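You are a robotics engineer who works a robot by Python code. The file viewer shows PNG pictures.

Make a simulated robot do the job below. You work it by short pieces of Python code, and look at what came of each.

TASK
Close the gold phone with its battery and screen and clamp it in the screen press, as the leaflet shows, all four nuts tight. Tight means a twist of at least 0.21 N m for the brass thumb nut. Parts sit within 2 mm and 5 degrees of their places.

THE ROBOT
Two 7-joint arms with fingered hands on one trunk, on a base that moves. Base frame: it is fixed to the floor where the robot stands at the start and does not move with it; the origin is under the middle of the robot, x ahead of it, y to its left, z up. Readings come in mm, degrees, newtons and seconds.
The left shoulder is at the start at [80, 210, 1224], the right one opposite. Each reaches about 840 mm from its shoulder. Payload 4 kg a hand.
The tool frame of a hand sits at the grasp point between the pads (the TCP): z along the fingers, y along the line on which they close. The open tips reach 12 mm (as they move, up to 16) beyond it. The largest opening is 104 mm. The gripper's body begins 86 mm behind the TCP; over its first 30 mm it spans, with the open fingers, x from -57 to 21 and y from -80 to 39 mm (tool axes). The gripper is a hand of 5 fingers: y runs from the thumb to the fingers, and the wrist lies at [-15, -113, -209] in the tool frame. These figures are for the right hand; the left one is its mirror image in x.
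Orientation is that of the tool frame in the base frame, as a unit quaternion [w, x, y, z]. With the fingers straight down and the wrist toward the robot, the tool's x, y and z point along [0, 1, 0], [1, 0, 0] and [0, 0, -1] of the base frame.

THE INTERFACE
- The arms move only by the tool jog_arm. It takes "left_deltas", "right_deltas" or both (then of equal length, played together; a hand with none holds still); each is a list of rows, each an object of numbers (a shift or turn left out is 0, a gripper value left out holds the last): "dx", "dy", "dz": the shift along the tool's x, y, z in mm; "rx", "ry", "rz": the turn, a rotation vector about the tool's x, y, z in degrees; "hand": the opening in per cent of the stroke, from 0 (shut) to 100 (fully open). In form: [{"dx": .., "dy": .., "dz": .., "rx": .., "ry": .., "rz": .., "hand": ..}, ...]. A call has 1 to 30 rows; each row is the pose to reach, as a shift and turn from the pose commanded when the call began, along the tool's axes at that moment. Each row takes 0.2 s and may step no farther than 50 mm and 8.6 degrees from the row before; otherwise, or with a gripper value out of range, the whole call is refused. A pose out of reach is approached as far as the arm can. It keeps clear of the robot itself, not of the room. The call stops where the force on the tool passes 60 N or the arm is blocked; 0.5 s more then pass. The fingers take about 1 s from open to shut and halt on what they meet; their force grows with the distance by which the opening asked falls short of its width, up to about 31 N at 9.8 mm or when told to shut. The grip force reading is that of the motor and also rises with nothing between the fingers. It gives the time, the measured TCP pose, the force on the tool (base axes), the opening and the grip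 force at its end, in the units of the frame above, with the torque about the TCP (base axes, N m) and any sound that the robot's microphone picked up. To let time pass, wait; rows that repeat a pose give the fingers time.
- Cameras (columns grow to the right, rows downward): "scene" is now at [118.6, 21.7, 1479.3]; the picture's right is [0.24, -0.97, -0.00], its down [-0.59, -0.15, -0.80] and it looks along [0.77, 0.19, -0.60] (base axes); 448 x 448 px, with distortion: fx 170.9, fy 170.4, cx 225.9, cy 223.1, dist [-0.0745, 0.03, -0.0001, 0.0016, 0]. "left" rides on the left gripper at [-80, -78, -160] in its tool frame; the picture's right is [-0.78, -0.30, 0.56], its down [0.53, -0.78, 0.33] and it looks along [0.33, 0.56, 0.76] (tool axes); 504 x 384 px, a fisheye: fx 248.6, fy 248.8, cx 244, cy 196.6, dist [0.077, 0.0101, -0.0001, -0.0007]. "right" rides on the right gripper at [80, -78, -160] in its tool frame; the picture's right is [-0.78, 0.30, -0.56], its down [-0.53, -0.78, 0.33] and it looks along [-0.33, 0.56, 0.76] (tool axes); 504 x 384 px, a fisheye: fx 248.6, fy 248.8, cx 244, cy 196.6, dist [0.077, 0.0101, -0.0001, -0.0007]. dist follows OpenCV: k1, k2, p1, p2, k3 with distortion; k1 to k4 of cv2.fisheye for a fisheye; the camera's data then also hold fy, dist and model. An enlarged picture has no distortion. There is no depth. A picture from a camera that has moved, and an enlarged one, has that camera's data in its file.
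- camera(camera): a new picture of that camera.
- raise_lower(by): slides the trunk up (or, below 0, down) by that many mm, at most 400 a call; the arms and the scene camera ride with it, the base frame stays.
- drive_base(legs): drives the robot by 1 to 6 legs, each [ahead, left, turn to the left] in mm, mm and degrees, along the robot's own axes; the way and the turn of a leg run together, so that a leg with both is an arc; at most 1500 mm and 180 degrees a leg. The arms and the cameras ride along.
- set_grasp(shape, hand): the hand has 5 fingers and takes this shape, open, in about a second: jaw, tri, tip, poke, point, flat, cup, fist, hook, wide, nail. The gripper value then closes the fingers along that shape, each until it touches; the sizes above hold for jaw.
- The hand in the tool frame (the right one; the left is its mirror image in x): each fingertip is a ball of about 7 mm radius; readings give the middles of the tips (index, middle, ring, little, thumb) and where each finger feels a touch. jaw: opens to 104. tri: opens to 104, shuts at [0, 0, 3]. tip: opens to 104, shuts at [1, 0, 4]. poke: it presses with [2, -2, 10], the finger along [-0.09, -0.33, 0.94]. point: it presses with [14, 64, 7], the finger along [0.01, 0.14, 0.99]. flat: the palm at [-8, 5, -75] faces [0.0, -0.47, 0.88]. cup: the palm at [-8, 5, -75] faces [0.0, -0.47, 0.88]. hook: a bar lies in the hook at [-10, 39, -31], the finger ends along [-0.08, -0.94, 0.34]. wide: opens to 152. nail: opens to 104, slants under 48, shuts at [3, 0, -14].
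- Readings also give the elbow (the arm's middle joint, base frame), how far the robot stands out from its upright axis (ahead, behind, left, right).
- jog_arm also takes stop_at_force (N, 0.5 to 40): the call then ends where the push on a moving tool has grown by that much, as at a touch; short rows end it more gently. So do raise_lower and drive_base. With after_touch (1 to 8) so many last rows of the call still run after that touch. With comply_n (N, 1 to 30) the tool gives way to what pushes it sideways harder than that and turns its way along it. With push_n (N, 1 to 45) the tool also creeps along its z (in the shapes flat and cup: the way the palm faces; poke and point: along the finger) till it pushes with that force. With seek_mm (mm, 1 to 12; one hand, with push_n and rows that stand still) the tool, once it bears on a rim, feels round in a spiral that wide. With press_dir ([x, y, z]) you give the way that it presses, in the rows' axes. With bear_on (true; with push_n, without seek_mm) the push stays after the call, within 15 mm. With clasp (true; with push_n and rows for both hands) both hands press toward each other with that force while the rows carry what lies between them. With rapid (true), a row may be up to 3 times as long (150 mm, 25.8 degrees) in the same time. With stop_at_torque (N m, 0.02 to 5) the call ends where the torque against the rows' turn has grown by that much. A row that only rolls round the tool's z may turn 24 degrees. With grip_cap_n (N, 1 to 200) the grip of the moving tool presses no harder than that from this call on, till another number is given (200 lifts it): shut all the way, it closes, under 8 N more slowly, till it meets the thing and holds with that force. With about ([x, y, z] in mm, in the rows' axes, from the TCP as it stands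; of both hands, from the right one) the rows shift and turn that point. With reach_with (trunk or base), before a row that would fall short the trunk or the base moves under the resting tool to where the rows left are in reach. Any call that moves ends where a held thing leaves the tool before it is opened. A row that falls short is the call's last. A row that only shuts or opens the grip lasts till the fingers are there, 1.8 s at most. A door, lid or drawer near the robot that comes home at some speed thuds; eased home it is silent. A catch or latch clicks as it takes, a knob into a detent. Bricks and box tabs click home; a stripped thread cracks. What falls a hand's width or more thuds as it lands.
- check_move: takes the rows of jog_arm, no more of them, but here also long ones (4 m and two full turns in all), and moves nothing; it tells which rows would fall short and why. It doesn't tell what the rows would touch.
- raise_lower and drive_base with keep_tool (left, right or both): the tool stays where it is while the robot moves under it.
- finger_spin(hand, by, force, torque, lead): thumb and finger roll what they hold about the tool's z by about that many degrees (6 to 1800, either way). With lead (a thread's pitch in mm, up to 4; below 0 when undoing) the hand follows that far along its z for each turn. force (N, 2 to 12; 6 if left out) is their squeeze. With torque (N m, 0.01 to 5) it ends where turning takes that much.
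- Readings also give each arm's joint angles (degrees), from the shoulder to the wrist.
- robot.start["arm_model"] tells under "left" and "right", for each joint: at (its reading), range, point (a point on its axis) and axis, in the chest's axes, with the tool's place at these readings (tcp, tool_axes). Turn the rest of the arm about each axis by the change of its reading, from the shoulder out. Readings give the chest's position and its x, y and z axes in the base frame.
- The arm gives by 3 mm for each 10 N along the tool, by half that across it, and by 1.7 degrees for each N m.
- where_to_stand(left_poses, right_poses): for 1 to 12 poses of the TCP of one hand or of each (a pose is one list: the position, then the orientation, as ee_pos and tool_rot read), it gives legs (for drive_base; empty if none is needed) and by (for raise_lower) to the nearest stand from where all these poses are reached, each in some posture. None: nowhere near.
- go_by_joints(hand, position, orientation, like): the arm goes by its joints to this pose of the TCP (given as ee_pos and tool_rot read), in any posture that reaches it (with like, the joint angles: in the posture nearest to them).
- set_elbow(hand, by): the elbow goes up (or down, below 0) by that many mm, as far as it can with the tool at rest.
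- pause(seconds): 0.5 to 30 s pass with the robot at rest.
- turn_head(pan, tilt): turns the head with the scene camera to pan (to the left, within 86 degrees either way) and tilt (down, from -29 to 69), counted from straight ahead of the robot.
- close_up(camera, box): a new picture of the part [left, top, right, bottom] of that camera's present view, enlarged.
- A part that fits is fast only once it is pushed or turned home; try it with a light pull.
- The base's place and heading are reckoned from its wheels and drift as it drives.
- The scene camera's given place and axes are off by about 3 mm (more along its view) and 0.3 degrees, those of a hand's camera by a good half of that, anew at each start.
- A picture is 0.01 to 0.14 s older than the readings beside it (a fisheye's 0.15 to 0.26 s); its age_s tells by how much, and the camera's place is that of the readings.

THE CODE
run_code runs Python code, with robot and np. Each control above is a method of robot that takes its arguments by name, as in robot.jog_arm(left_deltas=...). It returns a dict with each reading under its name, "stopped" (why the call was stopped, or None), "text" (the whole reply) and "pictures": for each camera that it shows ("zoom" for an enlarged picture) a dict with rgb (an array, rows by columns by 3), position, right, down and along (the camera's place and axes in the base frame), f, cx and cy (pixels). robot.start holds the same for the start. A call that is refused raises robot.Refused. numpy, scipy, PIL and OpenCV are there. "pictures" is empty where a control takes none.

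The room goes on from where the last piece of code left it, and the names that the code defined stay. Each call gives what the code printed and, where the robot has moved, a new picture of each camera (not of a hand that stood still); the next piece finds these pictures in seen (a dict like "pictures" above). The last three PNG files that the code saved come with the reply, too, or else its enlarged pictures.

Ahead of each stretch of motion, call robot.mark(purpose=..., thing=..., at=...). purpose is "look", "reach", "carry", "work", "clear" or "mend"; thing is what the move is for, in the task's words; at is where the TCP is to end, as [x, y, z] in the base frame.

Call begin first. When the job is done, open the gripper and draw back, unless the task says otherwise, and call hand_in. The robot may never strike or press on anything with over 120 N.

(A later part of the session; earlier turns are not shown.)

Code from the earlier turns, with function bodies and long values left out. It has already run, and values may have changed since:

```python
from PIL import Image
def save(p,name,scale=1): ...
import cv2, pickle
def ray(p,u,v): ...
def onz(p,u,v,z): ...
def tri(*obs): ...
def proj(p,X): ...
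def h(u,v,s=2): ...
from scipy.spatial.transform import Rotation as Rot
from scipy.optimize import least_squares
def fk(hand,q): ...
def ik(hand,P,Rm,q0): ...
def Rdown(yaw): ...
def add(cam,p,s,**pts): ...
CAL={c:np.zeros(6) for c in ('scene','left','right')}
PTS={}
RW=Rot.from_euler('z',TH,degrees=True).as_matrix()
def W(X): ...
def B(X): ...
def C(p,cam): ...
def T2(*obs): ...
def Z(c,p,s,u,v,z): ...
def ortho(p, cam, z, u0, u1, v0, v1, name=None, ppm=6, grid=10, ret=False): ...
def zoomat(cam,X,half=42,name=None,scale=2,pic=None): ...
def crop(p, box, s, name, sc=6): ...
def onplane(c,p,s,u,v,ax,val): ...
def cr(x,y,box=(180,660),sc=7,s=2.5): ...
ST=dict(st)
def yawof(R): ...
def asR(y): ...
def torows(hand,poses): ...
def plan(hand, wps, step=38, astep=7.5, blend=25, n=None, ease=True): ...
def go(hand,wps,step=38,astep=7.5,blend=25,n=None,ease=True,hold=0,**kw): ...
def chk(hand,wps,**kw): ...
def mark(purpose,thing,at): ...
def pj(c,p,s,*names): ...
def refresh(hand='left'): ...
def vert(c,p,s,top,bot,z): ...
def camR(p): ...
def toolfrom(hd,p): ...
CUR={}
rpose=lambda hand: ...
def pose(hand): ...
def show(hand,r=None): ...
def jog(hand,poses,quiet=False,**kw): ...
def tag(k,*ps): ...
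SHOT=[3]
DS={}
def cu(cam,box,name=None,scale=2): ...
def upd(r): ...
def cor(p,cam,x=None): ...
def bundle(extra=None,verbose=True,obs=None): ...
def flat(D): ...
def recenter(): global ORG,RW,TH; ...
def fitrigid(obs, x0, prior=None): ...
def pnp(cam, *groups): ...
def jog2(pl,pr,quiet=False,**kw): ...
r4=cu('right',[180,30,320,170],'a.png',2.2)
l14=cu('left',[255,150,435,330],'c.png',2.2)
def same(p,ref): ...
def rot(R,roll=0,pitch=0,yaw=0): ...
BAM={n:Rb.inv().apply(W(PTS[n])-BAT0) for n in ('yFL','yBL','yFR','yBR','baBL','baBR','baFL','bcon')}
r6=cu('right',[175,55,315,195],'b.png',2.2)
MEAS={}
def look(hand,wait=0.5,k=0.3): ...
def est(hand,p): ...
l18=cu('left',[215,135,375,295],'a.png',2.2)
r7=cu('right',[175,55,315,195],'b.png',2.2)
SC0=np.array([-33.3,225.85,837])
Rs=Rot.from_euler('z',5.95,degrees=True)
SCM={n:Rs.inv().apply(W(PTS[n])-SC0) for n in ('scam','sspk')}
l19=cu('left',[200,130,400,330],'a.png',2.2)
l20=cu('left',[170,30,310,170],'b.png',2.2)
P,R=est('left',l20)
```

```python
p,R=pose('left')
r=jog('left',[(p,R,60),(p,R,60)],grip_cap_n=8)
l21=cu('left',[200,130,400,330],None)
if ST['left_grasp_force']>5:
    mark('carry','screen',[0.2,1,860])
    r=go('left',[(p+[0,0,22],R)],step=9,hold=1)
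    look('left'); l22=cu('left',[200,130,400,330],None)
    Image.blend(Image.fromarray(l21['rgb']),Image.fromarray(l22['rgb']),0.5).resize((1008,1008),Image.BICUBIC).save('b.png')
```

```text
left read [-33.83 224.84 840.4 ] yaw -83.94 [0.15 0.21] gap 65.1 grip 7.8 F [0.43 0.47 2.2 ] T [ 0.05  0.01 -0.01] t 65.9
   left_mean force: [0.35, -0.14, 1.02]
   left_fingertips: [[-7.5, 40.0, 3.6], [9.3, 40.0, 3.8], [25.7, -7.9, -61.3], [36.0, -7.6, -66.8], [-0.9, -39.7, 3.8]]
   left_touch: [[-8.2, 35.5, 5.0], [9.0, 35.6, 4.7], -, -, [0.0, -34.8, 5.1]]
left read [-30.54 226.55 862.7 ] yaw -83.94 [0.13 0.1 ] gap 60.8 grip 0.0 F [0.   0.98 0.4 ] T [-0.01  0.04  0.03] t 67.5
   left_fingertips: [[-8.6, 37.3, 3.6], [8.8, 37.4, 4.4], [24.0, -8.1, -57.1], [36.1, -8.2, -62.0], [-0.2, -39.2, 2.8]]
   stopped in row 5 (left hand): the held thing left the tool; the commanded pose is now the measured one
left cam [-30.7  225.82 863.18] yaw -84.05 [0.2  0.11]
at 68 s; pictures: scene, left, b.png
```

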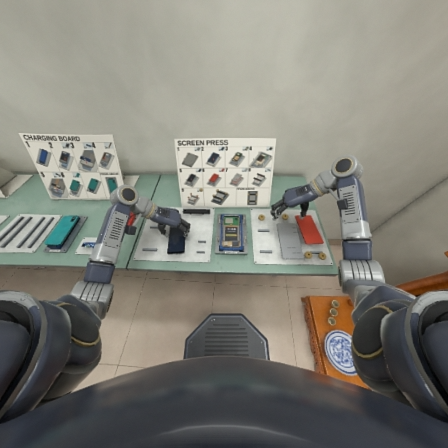

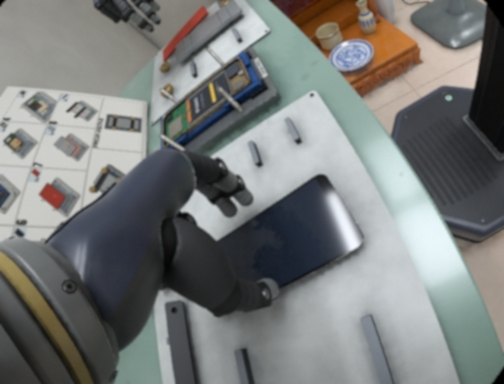

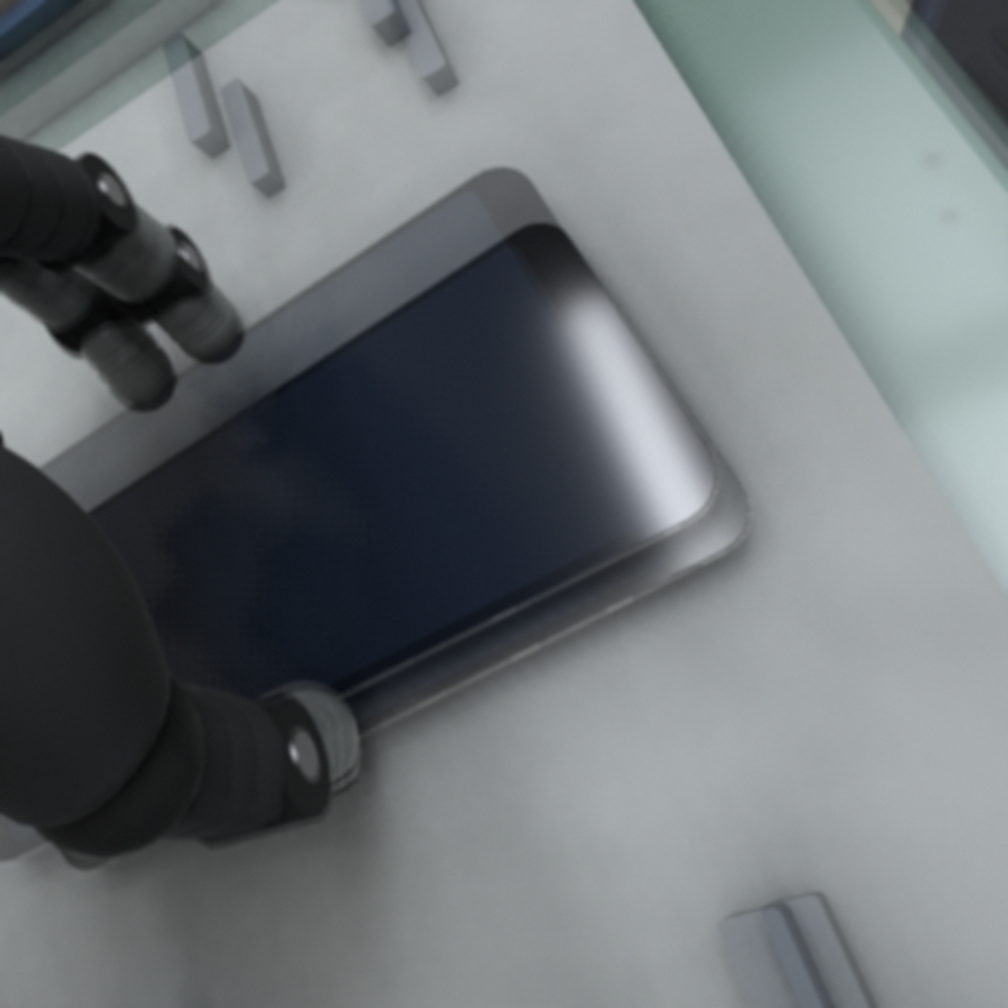

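```python
l23=cu('left',[200,130,400,330],None)
ortho(l23,'left',837,-120,0,175,275,'a.png',ppm=5)
mark('mend','screen',[-33.3,225.85,837.3])
r=go('left',[([-32.5,225.85,858],-84.05,76),([-33.3,225.85,837.3],-84.05,74)],step=7,hold=1)
look('left')
```

```text
left read [-33.71 224.13 835.  ] yaw -83.94 [0.13 0.1 ] gap 75.6 grip 0.2 F [ 0.39  1.36 -0.5 ] T [ 0.04  0.02 -0.01] t 68.9
   left_fingertips: [[-8.8, 45.8, 4.4], [9.0, 46.5, 3.6], [24.9, -7.4, -55.7], [36.1, -8.2, -62.0], [0.2, -46.2, 2.8]]
left cam [-32.16 225.53 836.15] yaw -83.85 [0.13 0.13] minus aim [ 1.14 -0.32 -1.15]
at 69 s; pictures: scene, left, a.png
```

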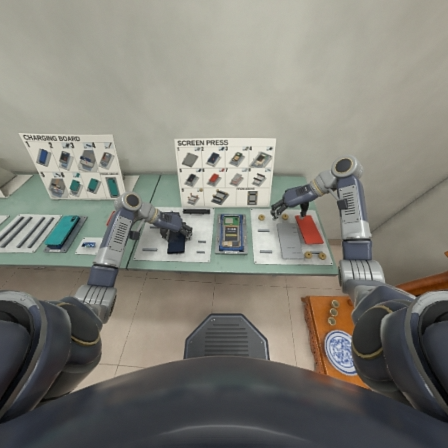

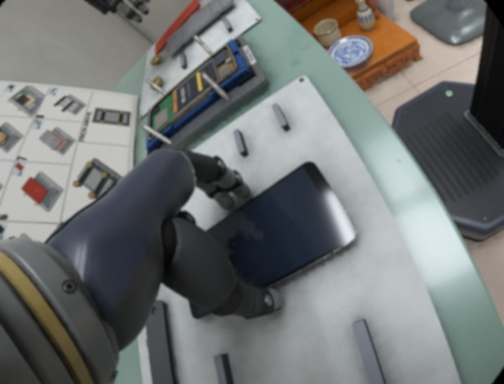

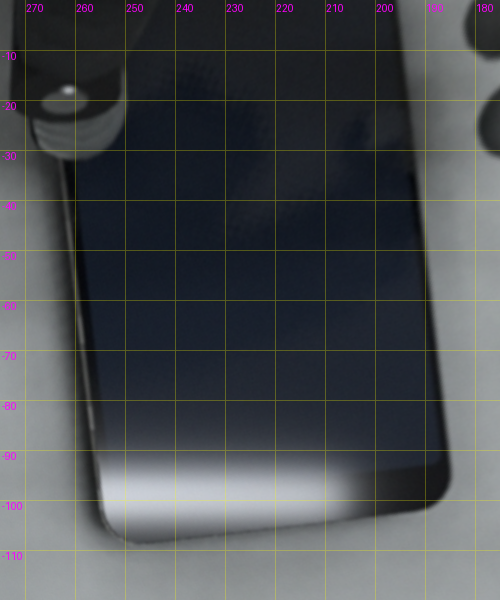

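```python
p,R=pose('left')
r=jog('left',[(p,R,58),(p,R,58)],grip_cap_n=10)
look('left'); l21=cu('left',[200,130,400,330],'a.png',2)
```

```text
left read [-33.84 224.08 835.  ] yaw -83.94 [0.13 0.1 ] gap 57.0 grip 2.3 F [-0.54  0.02 -0.3 ] T [-0.02  0.01 -0.01] t 70.4
   left_mean force: [0.15, 0.11, 0.18]
   left_fingertips: [[-8.9, 38.5, 3.2], [9.1, 35.0, 4.4], [24.9, -6.9, -62.0], [36.0, -6.6, -68.4], [0.0, -37.2, 2.1]]
   left_touch: [[-10.0, 37.8, -11.1], -, -, -, [-1.1, -30.3, 1.2]]
left cam [-32.37 225.48 836.1 ] yaw -83.88 [0.11 0.15] minus aim [ 0.58 -0.27 -0.85]
at 70 s; pictures: scene, left, a.png
```

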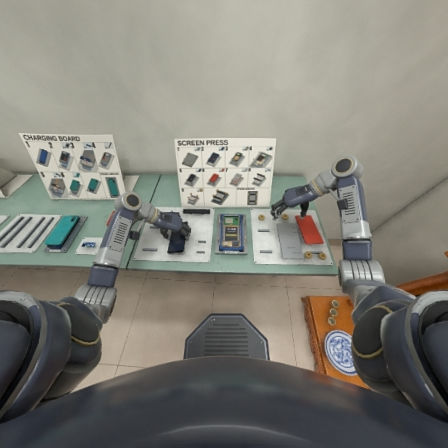

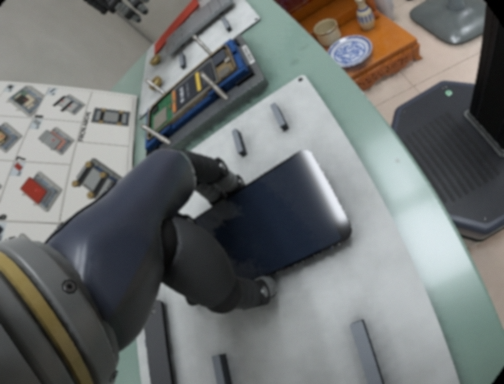

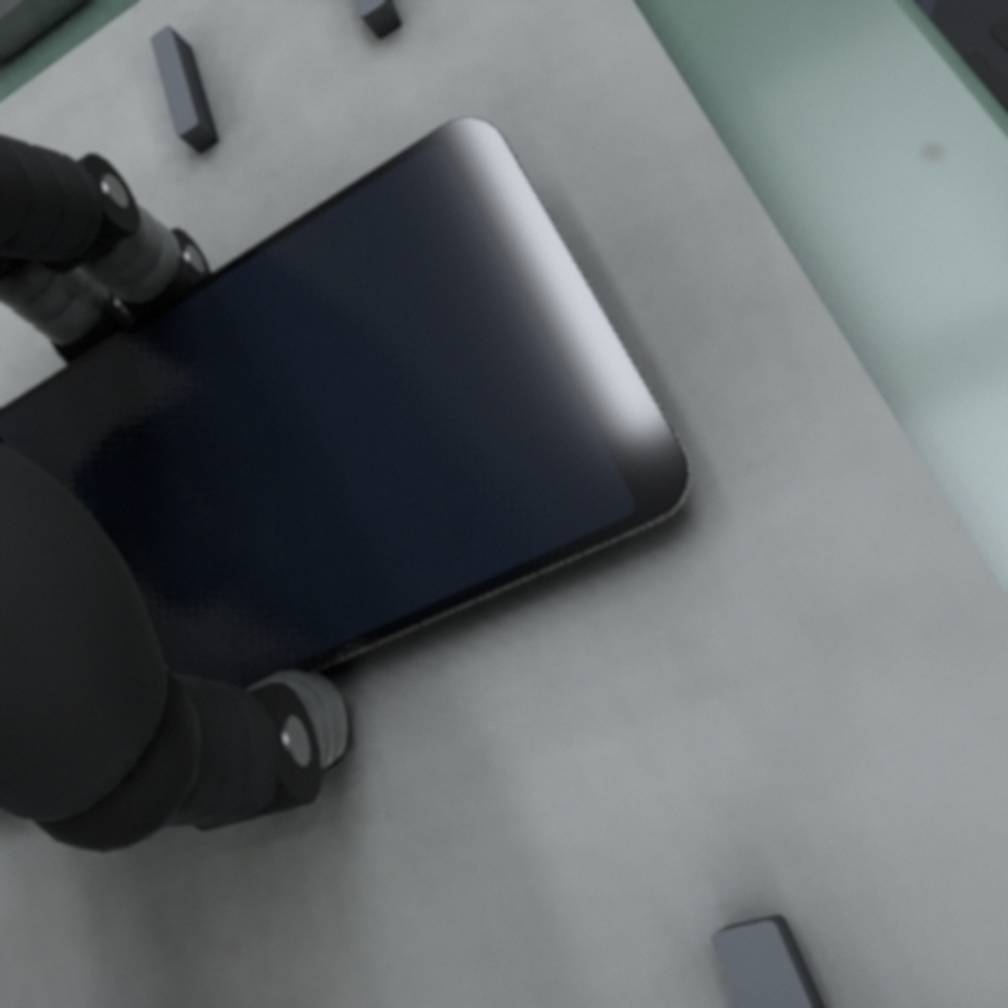

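```python
def grab(cam,pts,half=42):
    full=robot.camera(camera=cam)['pictures'][cam]; full['shot']=SHOT[0]; out={}
    for n,X in pts.items():
        u,v=proj(cor(full,cam),B(X))[0]; H,Wd=full['rgb'].shape[:2]
        if not(3<u<Wd-3 and 3<v<H-3): continue
        u=min(max(u,half),Wd-half); v=min(max(v,half),H-half)
        out[n]=cu(cam,[round(u)-half,round(v)-half,round(u)+half,round(v)+half])
    return out
def patch(p,cam,X,w,ppm=10):
    im,us,vs=ortho(p,cam,X[2],X[0]-w,X[0]+w+1e-6,X[1]-w,X[1]+w+1e-6,ppm=ppm,ret=True)
    return cv2.GaussianBlur(im.astype(np.float32).mean(2),(0,0),1.5)
def match(pa,ca,pb,cb,X,w=5,srch=5,ppm=10):
    A=patch(pa,ca,X,w,ppm); Bm=patch(pb,cb,X,w+srch,ppm); m=cv2.matchTemplate(Bm,A,cv2.TM_CCOEFF_NORMED)
    i,j=np.unravel_index(m.argmax(),m.shape)
    if not(0<i<m.shape[0]-1 and 0<j<m.shape[1]-1): return np.zeros(3),0.
    f=lambda a,b,c:0.5*(a-c)/(a-2*b+c)
    ii=i+f(m[i-1,j],m[i,j],m[i+1,j]); jj=j+f(m[i,j-1],m[i,j],m[i,j+1])
    return np.array([-(ii-srch*ppm)/ppm,-(jj-srch*ppm)/ppm,0]),float(m.max())
def pnp(cam,*groups,sig=0.2,quiet=False):
    key=(cam,groups[0][0]['shot']); it=[]
    for p,s,d in groups:
        for n,uv in d.items():
            o,dd=ray(p,*h(*uv,s)); dl=np.linalg.solve(np.stack([p['right'],p['down'],p['along']],1),dd)
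            it.append((o,camR(p),dl/np.linalg.norm(dl),PTS[n] if isinstance(n,str) else B(n)))
    def e(x):
        D=CAL[cam]+x; Rc=Rot.from_rotvec(np.radians(D[3:])).as_matrix()
        return np.array([np.cross(X-o-R@D[:3],R@Rc@dl) for o,R,dl,X in it])
    w=np.ones(len(it)); x=np.zeros(6)
    for _ in range(4):
        x=least_squares(lambda x:np.r_[(e(x)*w[:,None]).ravel()/sig,x/np.array([1,1,1,.07,.07,.07])],x).x
        w=1/np.sqrt(1+(np.linalg.norm(e(x),axis=1)/(2*sig))**2)
    DS[key]=x
    if not quiet: print(cam,'pnp',x,'res',np.linalg.norm(e(x),axis=1))
def track(cam,ref,pts,refcam=None,sig=0.1):
    new=grab(cam,{n:pts[n] for n in ref}); groups=[]; sc=[]
    for n,p in new.items():
        X=np.array(pts[n],float); d,q=match(ref[n],refcam or cam,p,cam,X); sc.append((n,round(q,2)))
        if q>0.75: groups.append((p,1,{tuple(X):tuple(proj(cor(p,cam),B(X+d))[0])}))
    print(sc); pnp(cam,*groups,sig=sig)
    if cam!='scene': est(cam,groups[0][0])
    return new
TP=dict(LFR=W(PTS['LFR']),sp2=W(PTS['sp2']),lab=np.array([-93.5,19,835.1]),r1=Z('left',l21,2,717,936,833.5),r2=Z('left',l21,2,779,916,833.5),r3=Z('left',l21,2,165,33,833.5),r4=Z('left',l21,2,192,135,833.5),b2=W(PTS['b2L'])*[1,0,1]+[0,251.5,0])
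ref1=grab('left',TP); print(list(ref1)); Z2=est('left',ref1['LFR'])[0]
p,R=pose('left')
r=jog('left',[(p,R,g) for g in (61,64,67,70,73,76)]+[(p+[0,0,1],R,78),(p+[0,0,2],R,78),(p+[0,0,2],R,78)])
look('left'); track('left',ref1,TP); print('rise',MEAS['left'][0]-Z2)
l23=cu('left',[200,130,400,330],None)
ortho(l23,'left',836,-120,0,175,275,'a.png',ppm=5)
```

```text
['LFR', 'sp2', 'lab', 'r1', 'r2', 'r3', 'r4', 'b2']
left est [-32.37 225.48 836.1 ] yaw -83.88 aim [-32.78 225.67 836.7 ]
left read [-34.44 223.48 837.6 ] yaw -83.94 [0.13 0.1 ] gap 79.6 grip 0.1 F [ 0.27 -0.12 -0.1 ] T [-0.   -0.03  0.01] t 73.6
   left_fingertips: [[-9.0, 46.7, 3.5], [8.4, 47.2, 4.5], [25.6, -7.8, -54.7], [35.5, -8.1, -62.8], [0.7, -47.9, 3.3]]
left cam [-33.8  225.79 838.2 ] yaw -84.03 [0.16 0.12] minus aim [-1.02  0.11 -0.5 ]
[('LFR', 1.0), ('sp2', 0.99), ('lab', 1.0), ('r1', 1.0), ('r2', 1.0), ('r3', 1.0), ('r4', 1.0), ('b2', 0.0)]
left pnp [-0.95  0.08  1.05 -0.08 -0.04 -0.1 ] res [0.03 0.06 0.03 0.03 0.01 0.13 0.07]
left est [-32.45 225.32 837.9 ] yaw -83.90 aim [-33.09 225.71 838.55]
rise [-0.07 -0.16  1.79]
at 74 s; pictures: scene, left, a.png
```

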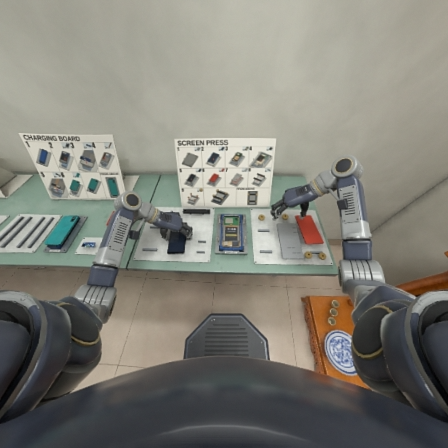

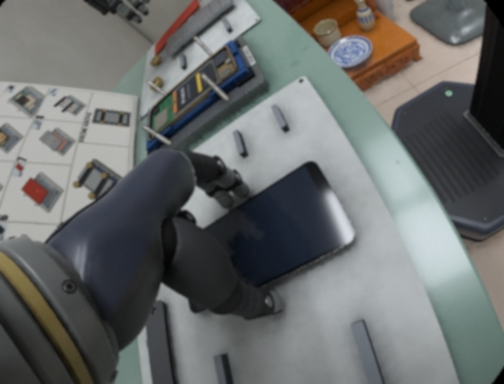

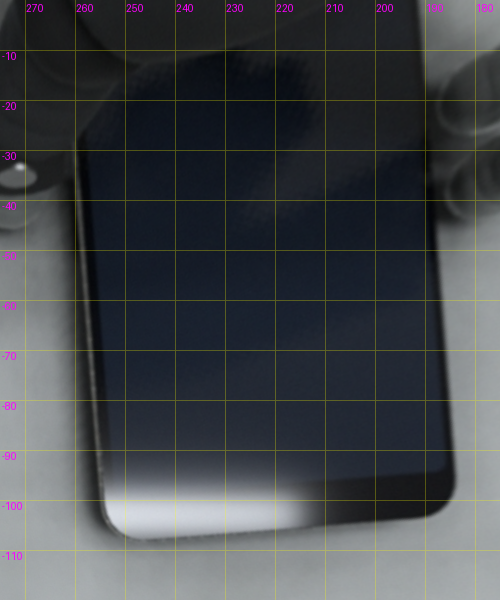

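```python
CUR['left']=MEAS['left']; p,R=pose('left')
R=rot(R,0,0,-1.6); p=p+[1.2,-1.2,0.1]
r=jog('left',[(p,R,73),(p,R,69),(p,R,65),(p,R,61),(p,R,58),(p,R,58)],grip_cap_n=8)
look('left'); track('left',ref1,TP); l21=cu('left',[200,130,400,330],'a.png',2)
```

```text
left read [-32.81 223.95 837.1 ] yaw -85.50 [0.02 0.11] gap 67.7 grip 7.8 F [ 0.53 -1.01  0.3 ] T [ 0.03 -0.01  0.01] t 75.2
   left_mean force: [-0.03, 0.04, -0.11]
   left_fingertips: [[-9.3, 40.2, 3.9], [9.0, 39.3, 4.3], [24.5, -7.1, -64.6], [35.8, -6.8, -69.0], [-0.1, -40.8, 2.6]]
   left_touch: [[-9.2, 35.0, 4.3], [8.7, 34.5, 4.1], -, -, [0.1, -35.0, 3.1]]
left cam [-33.06 224.63 835.71] yaw -85.47 [0.11 0.21] minus aim [-1.81  0.51 -2.29]
[('LFR', 1.0), ('sp2', 0.99), ('lab', 0.99), ('r1', 1.0), ('r2', 1.0), ('r3', 1.0), ('r4', 1.0), ('b2', 0.64)]
left pnp [-2.26 -0.33 -0.79 -0.01 -0.09 -0.08] res [0.01 0.04 0.06 0.03 0.04 0.03 0.05]
left est [-31.51 224.21 837.81] yaw -85.38 aim [-31.79 224.28 837.31]
at 75 s; pictures: scene, left, a.png
```

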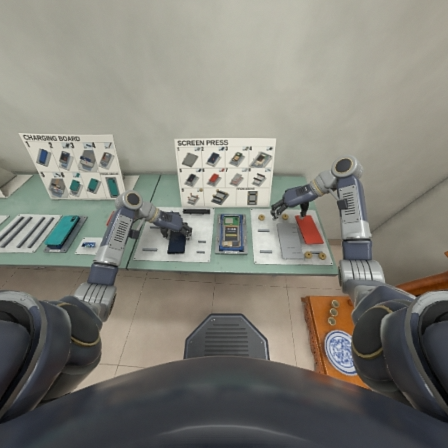

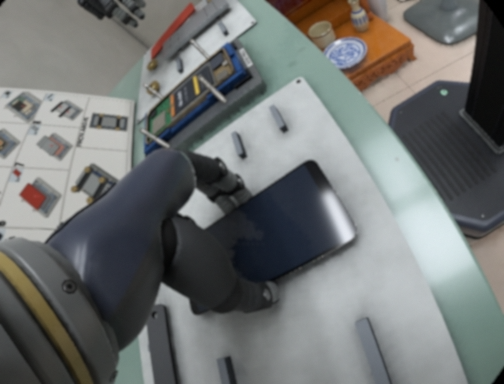

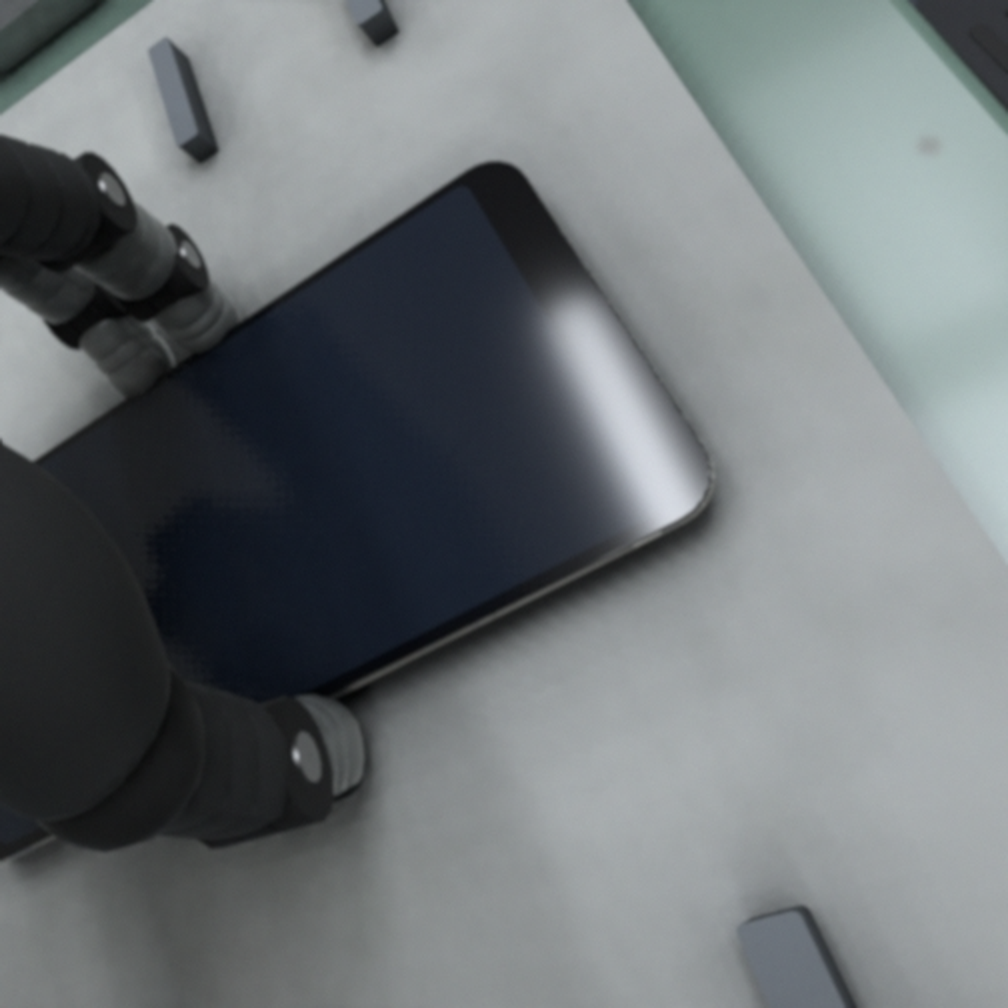

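```python
look.__defaults__=(0.5,0.0)
CUR['left']=MEAS['left']; p,R=pose('left')
mark('carry','screen',[0,1.2,860])
r=go('left',[(p+[0,0,22],R),([-28,205,900],-86),([-0.4,1.3,900],-89.7),([-0.4,1.3,867],-89.7)],blend=20,step=22,hold=1)
look('left'); l24=cu('left',[235,135,395,295],'a.png',2.2)
r9=cu('right',[175,55,315,195],'b.png',2.2)
sG=cu('scene',[195,195,270,270],'c.png',2.5)
```

```text
left read [ -3.36   1.18 870.  ] yaw -89.72 [-0.18 -0.31] gap 67.6 grip 7.8 F [ 0.16  0.36 -0.3 ] T [-0.01 -0.01  0.01] t 78.8
   left_fingertips: [[-9.3, 40.2, 3.9], [9.0, 39.3, 4.3], [25.5, -3.6, -66.1], [36.7, -4.9, -71.1], [-0.1, -40.8, 2.6]]
   left_touch: [[-8.8, 34.7, 4.3], [9.1, 35.8, 3.7], -, -, [0.0, -35.8, 3.0]]
left cam [ -3.18   1.5  868.59] yaw -89.84 [-0.24 -0.17] minus aim [-2.78  0.2   1.59]
at 79 s; pictures: scene, left, a.png, b.png, c.png
```

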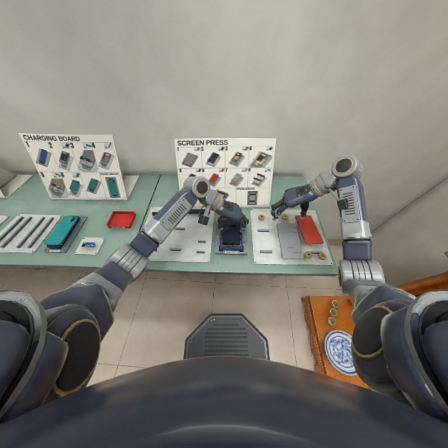

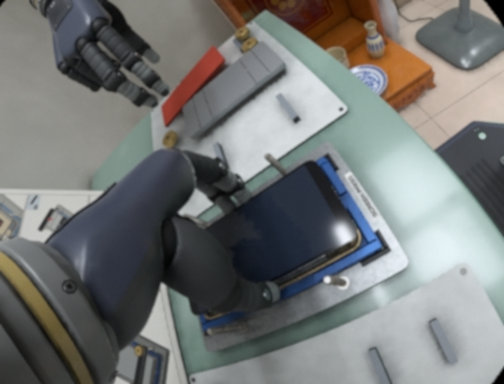

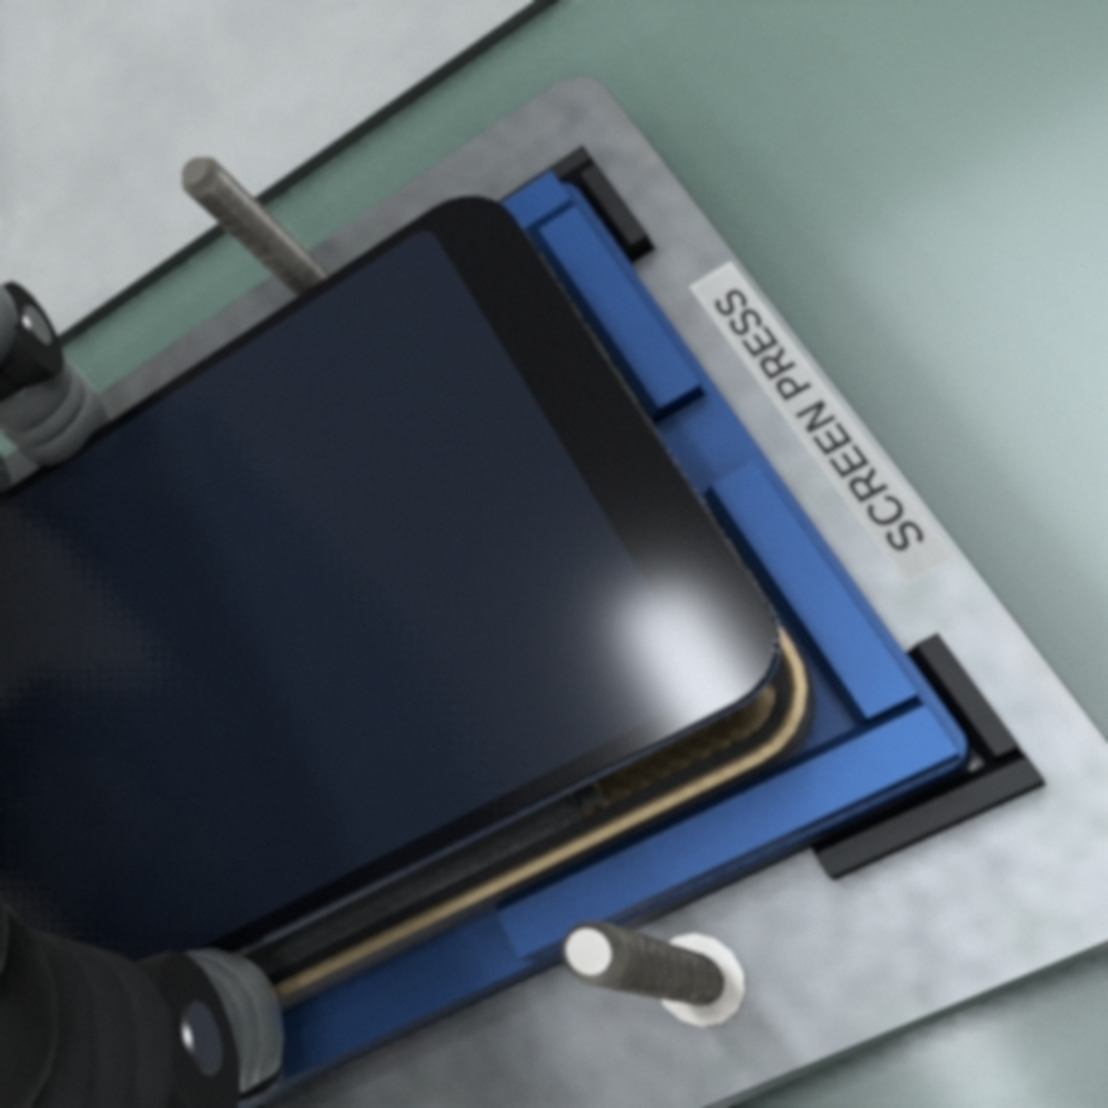

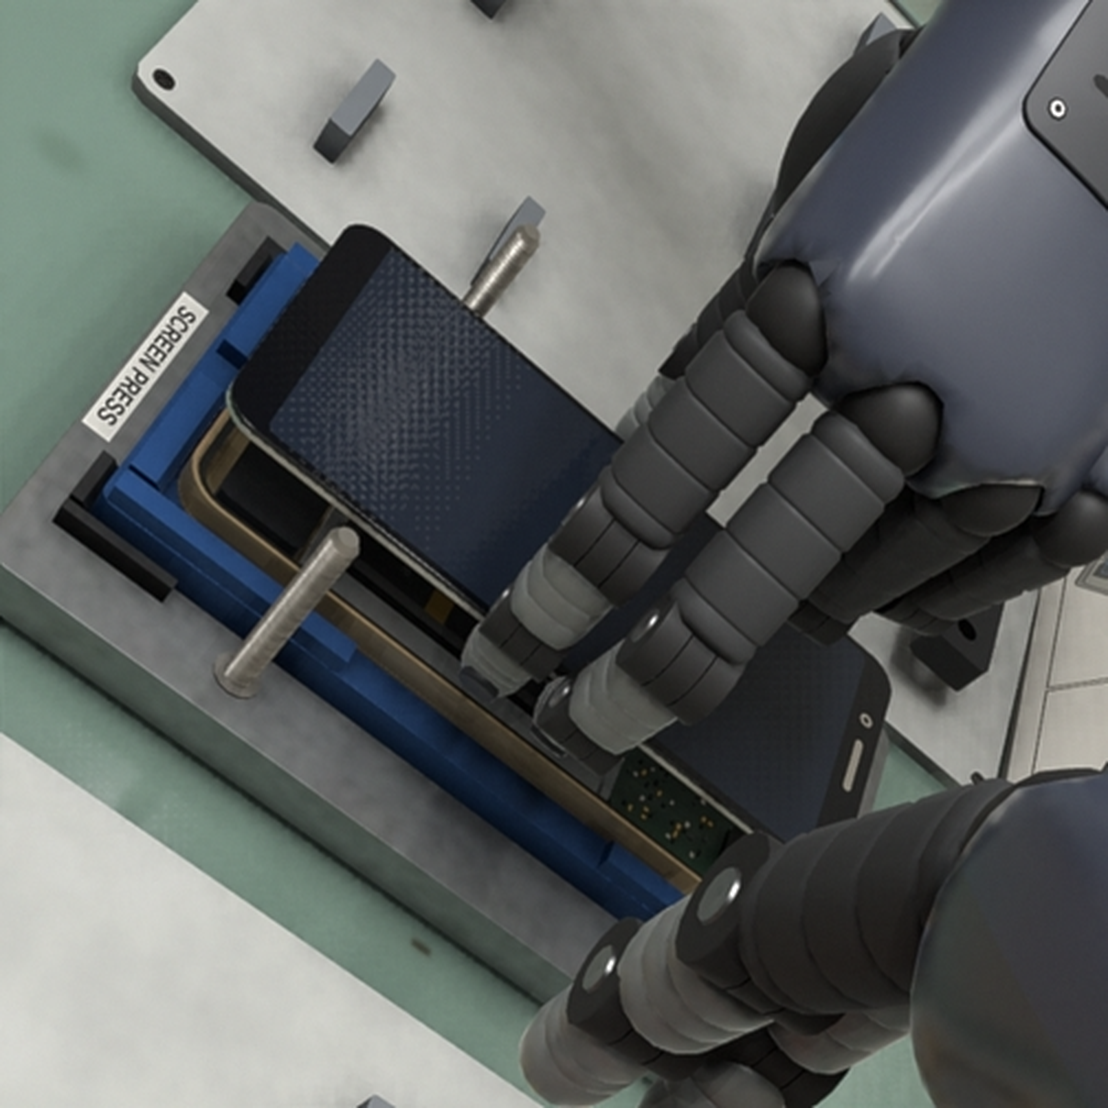

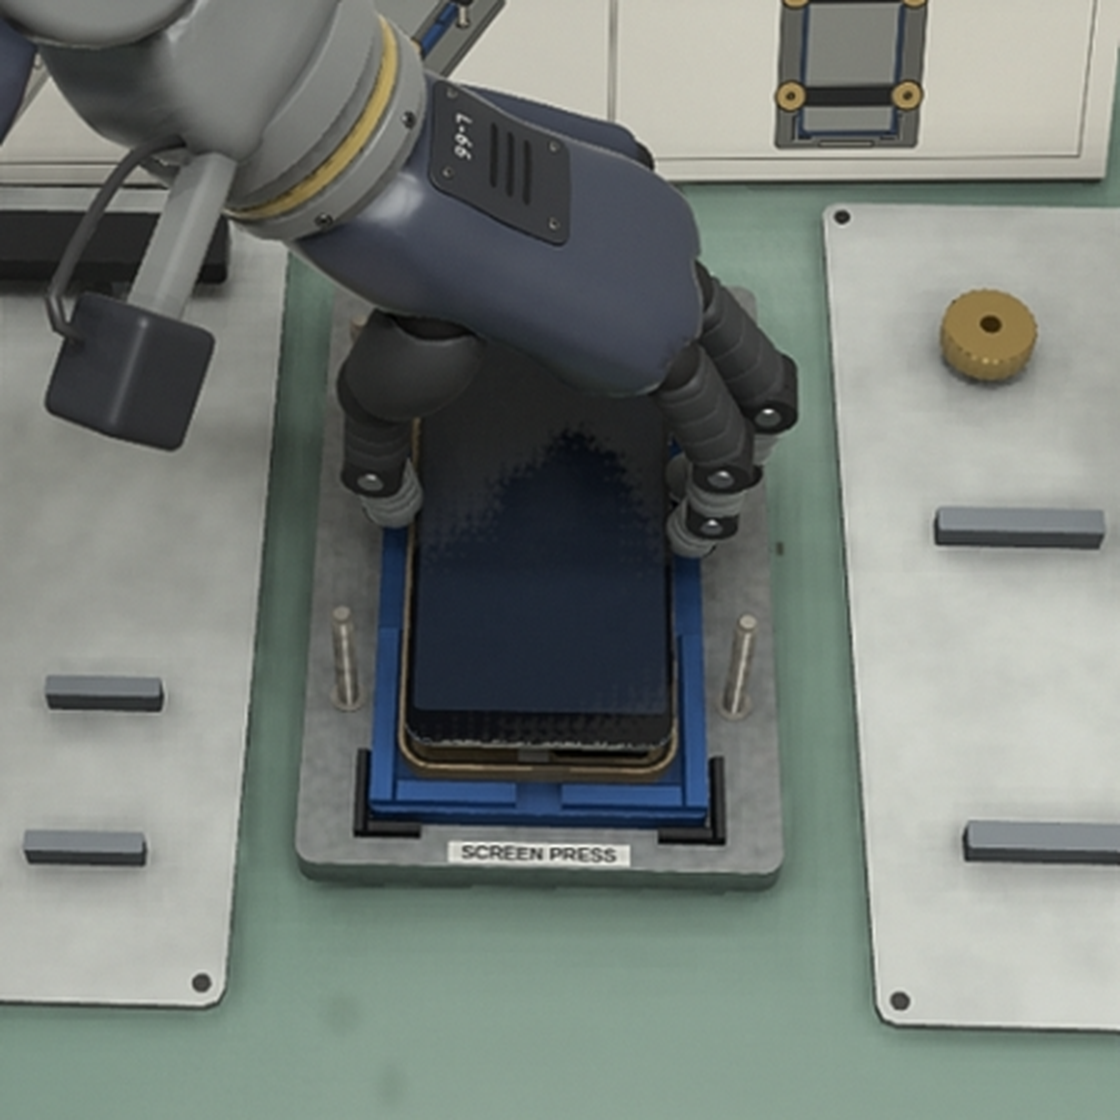

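```python
pnp('left',(l24,2.2,dict(tFL=(589,951),bFL=(699,979),tFR=(199,174),lab1=(689,286),lab2=(727,260),gFL=(1046,783))))
pnp('right',(r9,2.2,dict(LFR=(163,79),tFL=(526,235),tFR=(346,542),bFR=(237,675),lab1=(107,440),lab2=(81,420),lab3=(208,309),lab4=(184,290),gFR=(53,517),sp1=(421,946))))
pnp('scene',(sG,2.5,dict(LFR=(201,983),RBL=(841,216),RFL=(899,1001),tFL=(341,612),tFR=(748,622),n1=(990,324),gFL=(355,832),gFR=(724,842))))
def fitedges(pts,edges,x0,prior=None):
    # edges: (cam,pic,scale,[(u,v)..],axis,value[,dz]) top-face edge where model coordinate[axis]=value
    it=[]
    for c,p,s,uv,m in pts:
        o,d=ray(cor(p,c),*h(*uv,s)); it.append((W(o),d@RW,np.array(m,float),None))
    for E in edges:
        c,p,s,uvs,ax,val=E[:6]; m=np.zeros(3); m[ax]=val; m[2]=E[6] if len(E)>6 else 0; t=np.zeros(3); t[1-ax]=1
        for uv in uvs:
            o,d=ray(cor(p,c),*h(*uv,s)); it.append((W(o),d@RW,m,t))
    def e(x):
        R=Rot.from_euler('xyz',x[3:],degrees=True); out=[]
        for o,d,m,t in it:
            X=R.apply(m)+x[:3]-o
            if t is None: out.append(np.cross(X,d))
            else:
                n=np.cross(R.apply(t),d); out.append(np.array([X@n/np.linalg.norm(n)]))
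        return out
    x0=np.array(x0,float); pr=np.array(prior if prior is not None else [50,50,50,5,5,20.])
    s=least_squares(lambda x:np.r_[np.concatenate(e(x))/0.3,(x-x0)/pr],x0)
    print('pose',s.x,'res',np.array([r[0] if len(r)==1 else np.linalg.norm(r) for r in e(s.x)])); return s.x
xs=fitedges([('right',r9,2.2,(866,720),[70.3,14.5,0]),('right',r9,2.2,(853,765),[70.3,-0.2,0])],
 [('left',l24,2.2,[(150,403),(300,296),(400,226)],1,-35),('left',l24,2.2,[(558,275),(638,398),(718,527)],0,-74.8),
  ('right',r9,2.2,[(430,273),(560,382),(610,424)],1,35),('scene',sG,2.5,[(408,690),(413,600)],1,35),('scene',sG,2.5,[(671,690),(669,600)],1,-35),('scene',sG,2.5,[(450,740),(620,743)],0,-74.8)],[0,1,866,0,0,0])
est('left',l24)
A=ortho(l24,'left',xs[2],-85,-5,-45,45,None,ppm=6,grid=5); Bb=ortho(l18,'left',850.5,-85,-5,-45,45,None,ppm=6,grid=5)
A2=ortho(r9,'right',xs[2],-85,85,-45,45,None,ppm=6,grid=5); B2=ortho(r6,'right',850.5,-85,85,-45,45,None,ppm=6,grid=5)
def side(ims,name,g=0.7):
    I=Image.new('RGB',(sum(i.width for i in ims),max(i.height for i in ims))); x=0
    for i in ims: I.paste(i,(x,0)); x+=i.width
    Image.fromarray(np.uint8(255*(np.array(I)/255.)**g)).save(name)
side([A,Bb],'a.png'); side([A2,B2],'b.png')
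```

```text
left pnp [-1.1  -0.95 -1.02  0.04 -0.02  0.02] res [0.23 0.08 0.23 0.11 0.15 0.4 ]
right pnp [ 1.73  0.17  0.47 -0.04  0.07  0.05] res [0.1  0.8  0.4  0.26 0.24 0.23 0.29 0.28 0.7  0.45]
scene pnp [-0.13  0.08  0.25 -0.    0.   -0.03] res [0.25 0.12 0.32 0.58 0.41 0.12 0.4  0.28]
pose [ -3.29   0.32 869.72   0.33  -0.79  -0.41] res [ 0.38  0.55 -0.84  0.27  0.81 -0.23 -0.24  0.07  0.14 -0.17 -0.28  0.58  0.67 -0.72 -0.92 -0.56  0.06]
left est [ -3.17   0.87 870.37] yaw -89.87 aim [ -0.4   1.3 867. ]
at 79 s; pictures: a.png, b.png
```

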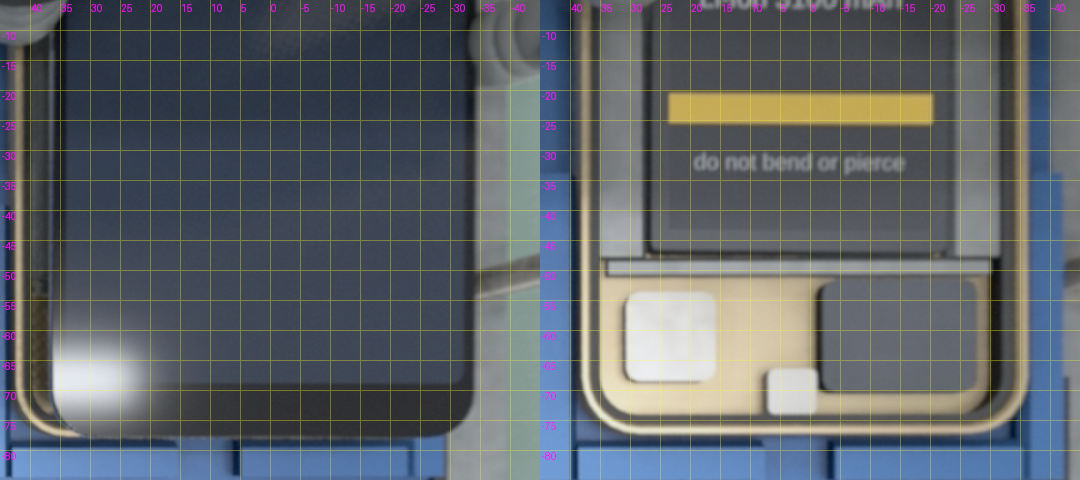

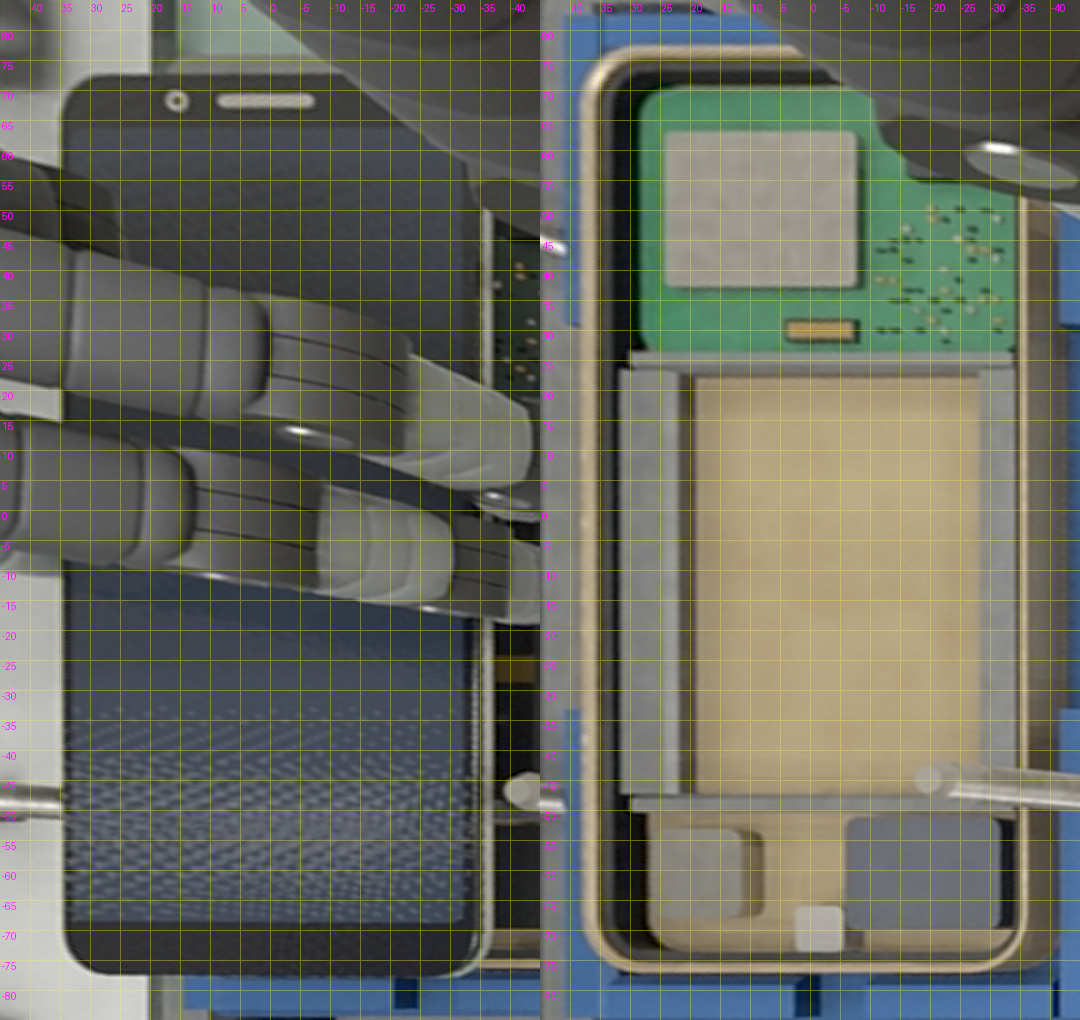

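```python
TQ=dict(lab=np.array([-93.5,19,835.1]),lab2=np.array([-93.5,-19,835.1]),gFL=np.array([-88,47,837.2]),LFR=W(PTS['LFR']),RFL=W(PTS['RFL']),tFL=W(PTS['tFL']),tFR=W(PTS['tFR']),LBR=W(PTS['LBR']))
ref2=grab('left',TQ); E0=est('left',l24)[0]
p,R=pose('left')
r=go('left',[(p+[2.5,0.4,-11.3],rot(R,0,0.2,0.2))],n=4,hold=1)
look('left'); track('left',ref2,TQ); print('moved',MEAS['left'][0]-E0)
l25=cu('left',[235,135,395,295],None); r10=cu('right',[175,55,315,195],'b.png',2.2); same(r10,r9)
z=869.3+(MEAS['left'][0]-E0)[2]
A=ortho(l25,'left',z,-85,-5,-45,45,None,ppm=6,grid=5); A2=ortho(r10,'right',z,-85,85,-45,45,None,ppm=6,grid=5); side([A,A2],'a.png')
```

```text
left est [ -3.17   0.87 870.37] yaw -89.87 aim [ -0.4   1.3 867. ]
left read [ -0.22   0.86 858.3 ] yaw -89.72 [-0.07 -0.34] gap 64.8 grip 8.1 F [-0.32  0.26 -0.4 ] T [ 0.    0.01 -0.01] t 79.9
   left_fingertips: [[-9.3, 40.2, 3.9], [8.7, 40.5, 3.9], [25.5, -3.6, -66.1], [36.7, -4.9, -71.1], [-0.1, -40.8, 2.6]]
   left_touch: [[-9.7, 35.0, 4.0], [9.2, 35.4, 3.6], -, -, [0.4, -35.1, 2.6]]
left cam [ -0.34   1.89 857.43] yaw -89.94 [-0.09 -0.19] minus aim [-2.44  0.19  1.73]
[('lab', 0.99), ('lab2', 0.99), ('gFL', 1.0), ('LFR', 1.0), ('RFL', 1.0), ('tFL', 0.98), ('tFR', 1.0), ('LBR', 1.0)]
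left pnp [ 0.11 -0.93 -0.46 -0.02  0.   -0.12] res [0.05 0.07 0.03 0.03 0.02 0.01 0.07 0.07]
left est [ -1.11   1.55 857.97] yaw -89.83 aim [  2.1   1.7 855.7]
moved [  2.07   0.68 -12.4 ]
at 80 s; pictures: scene, left, b.png, a.png
```

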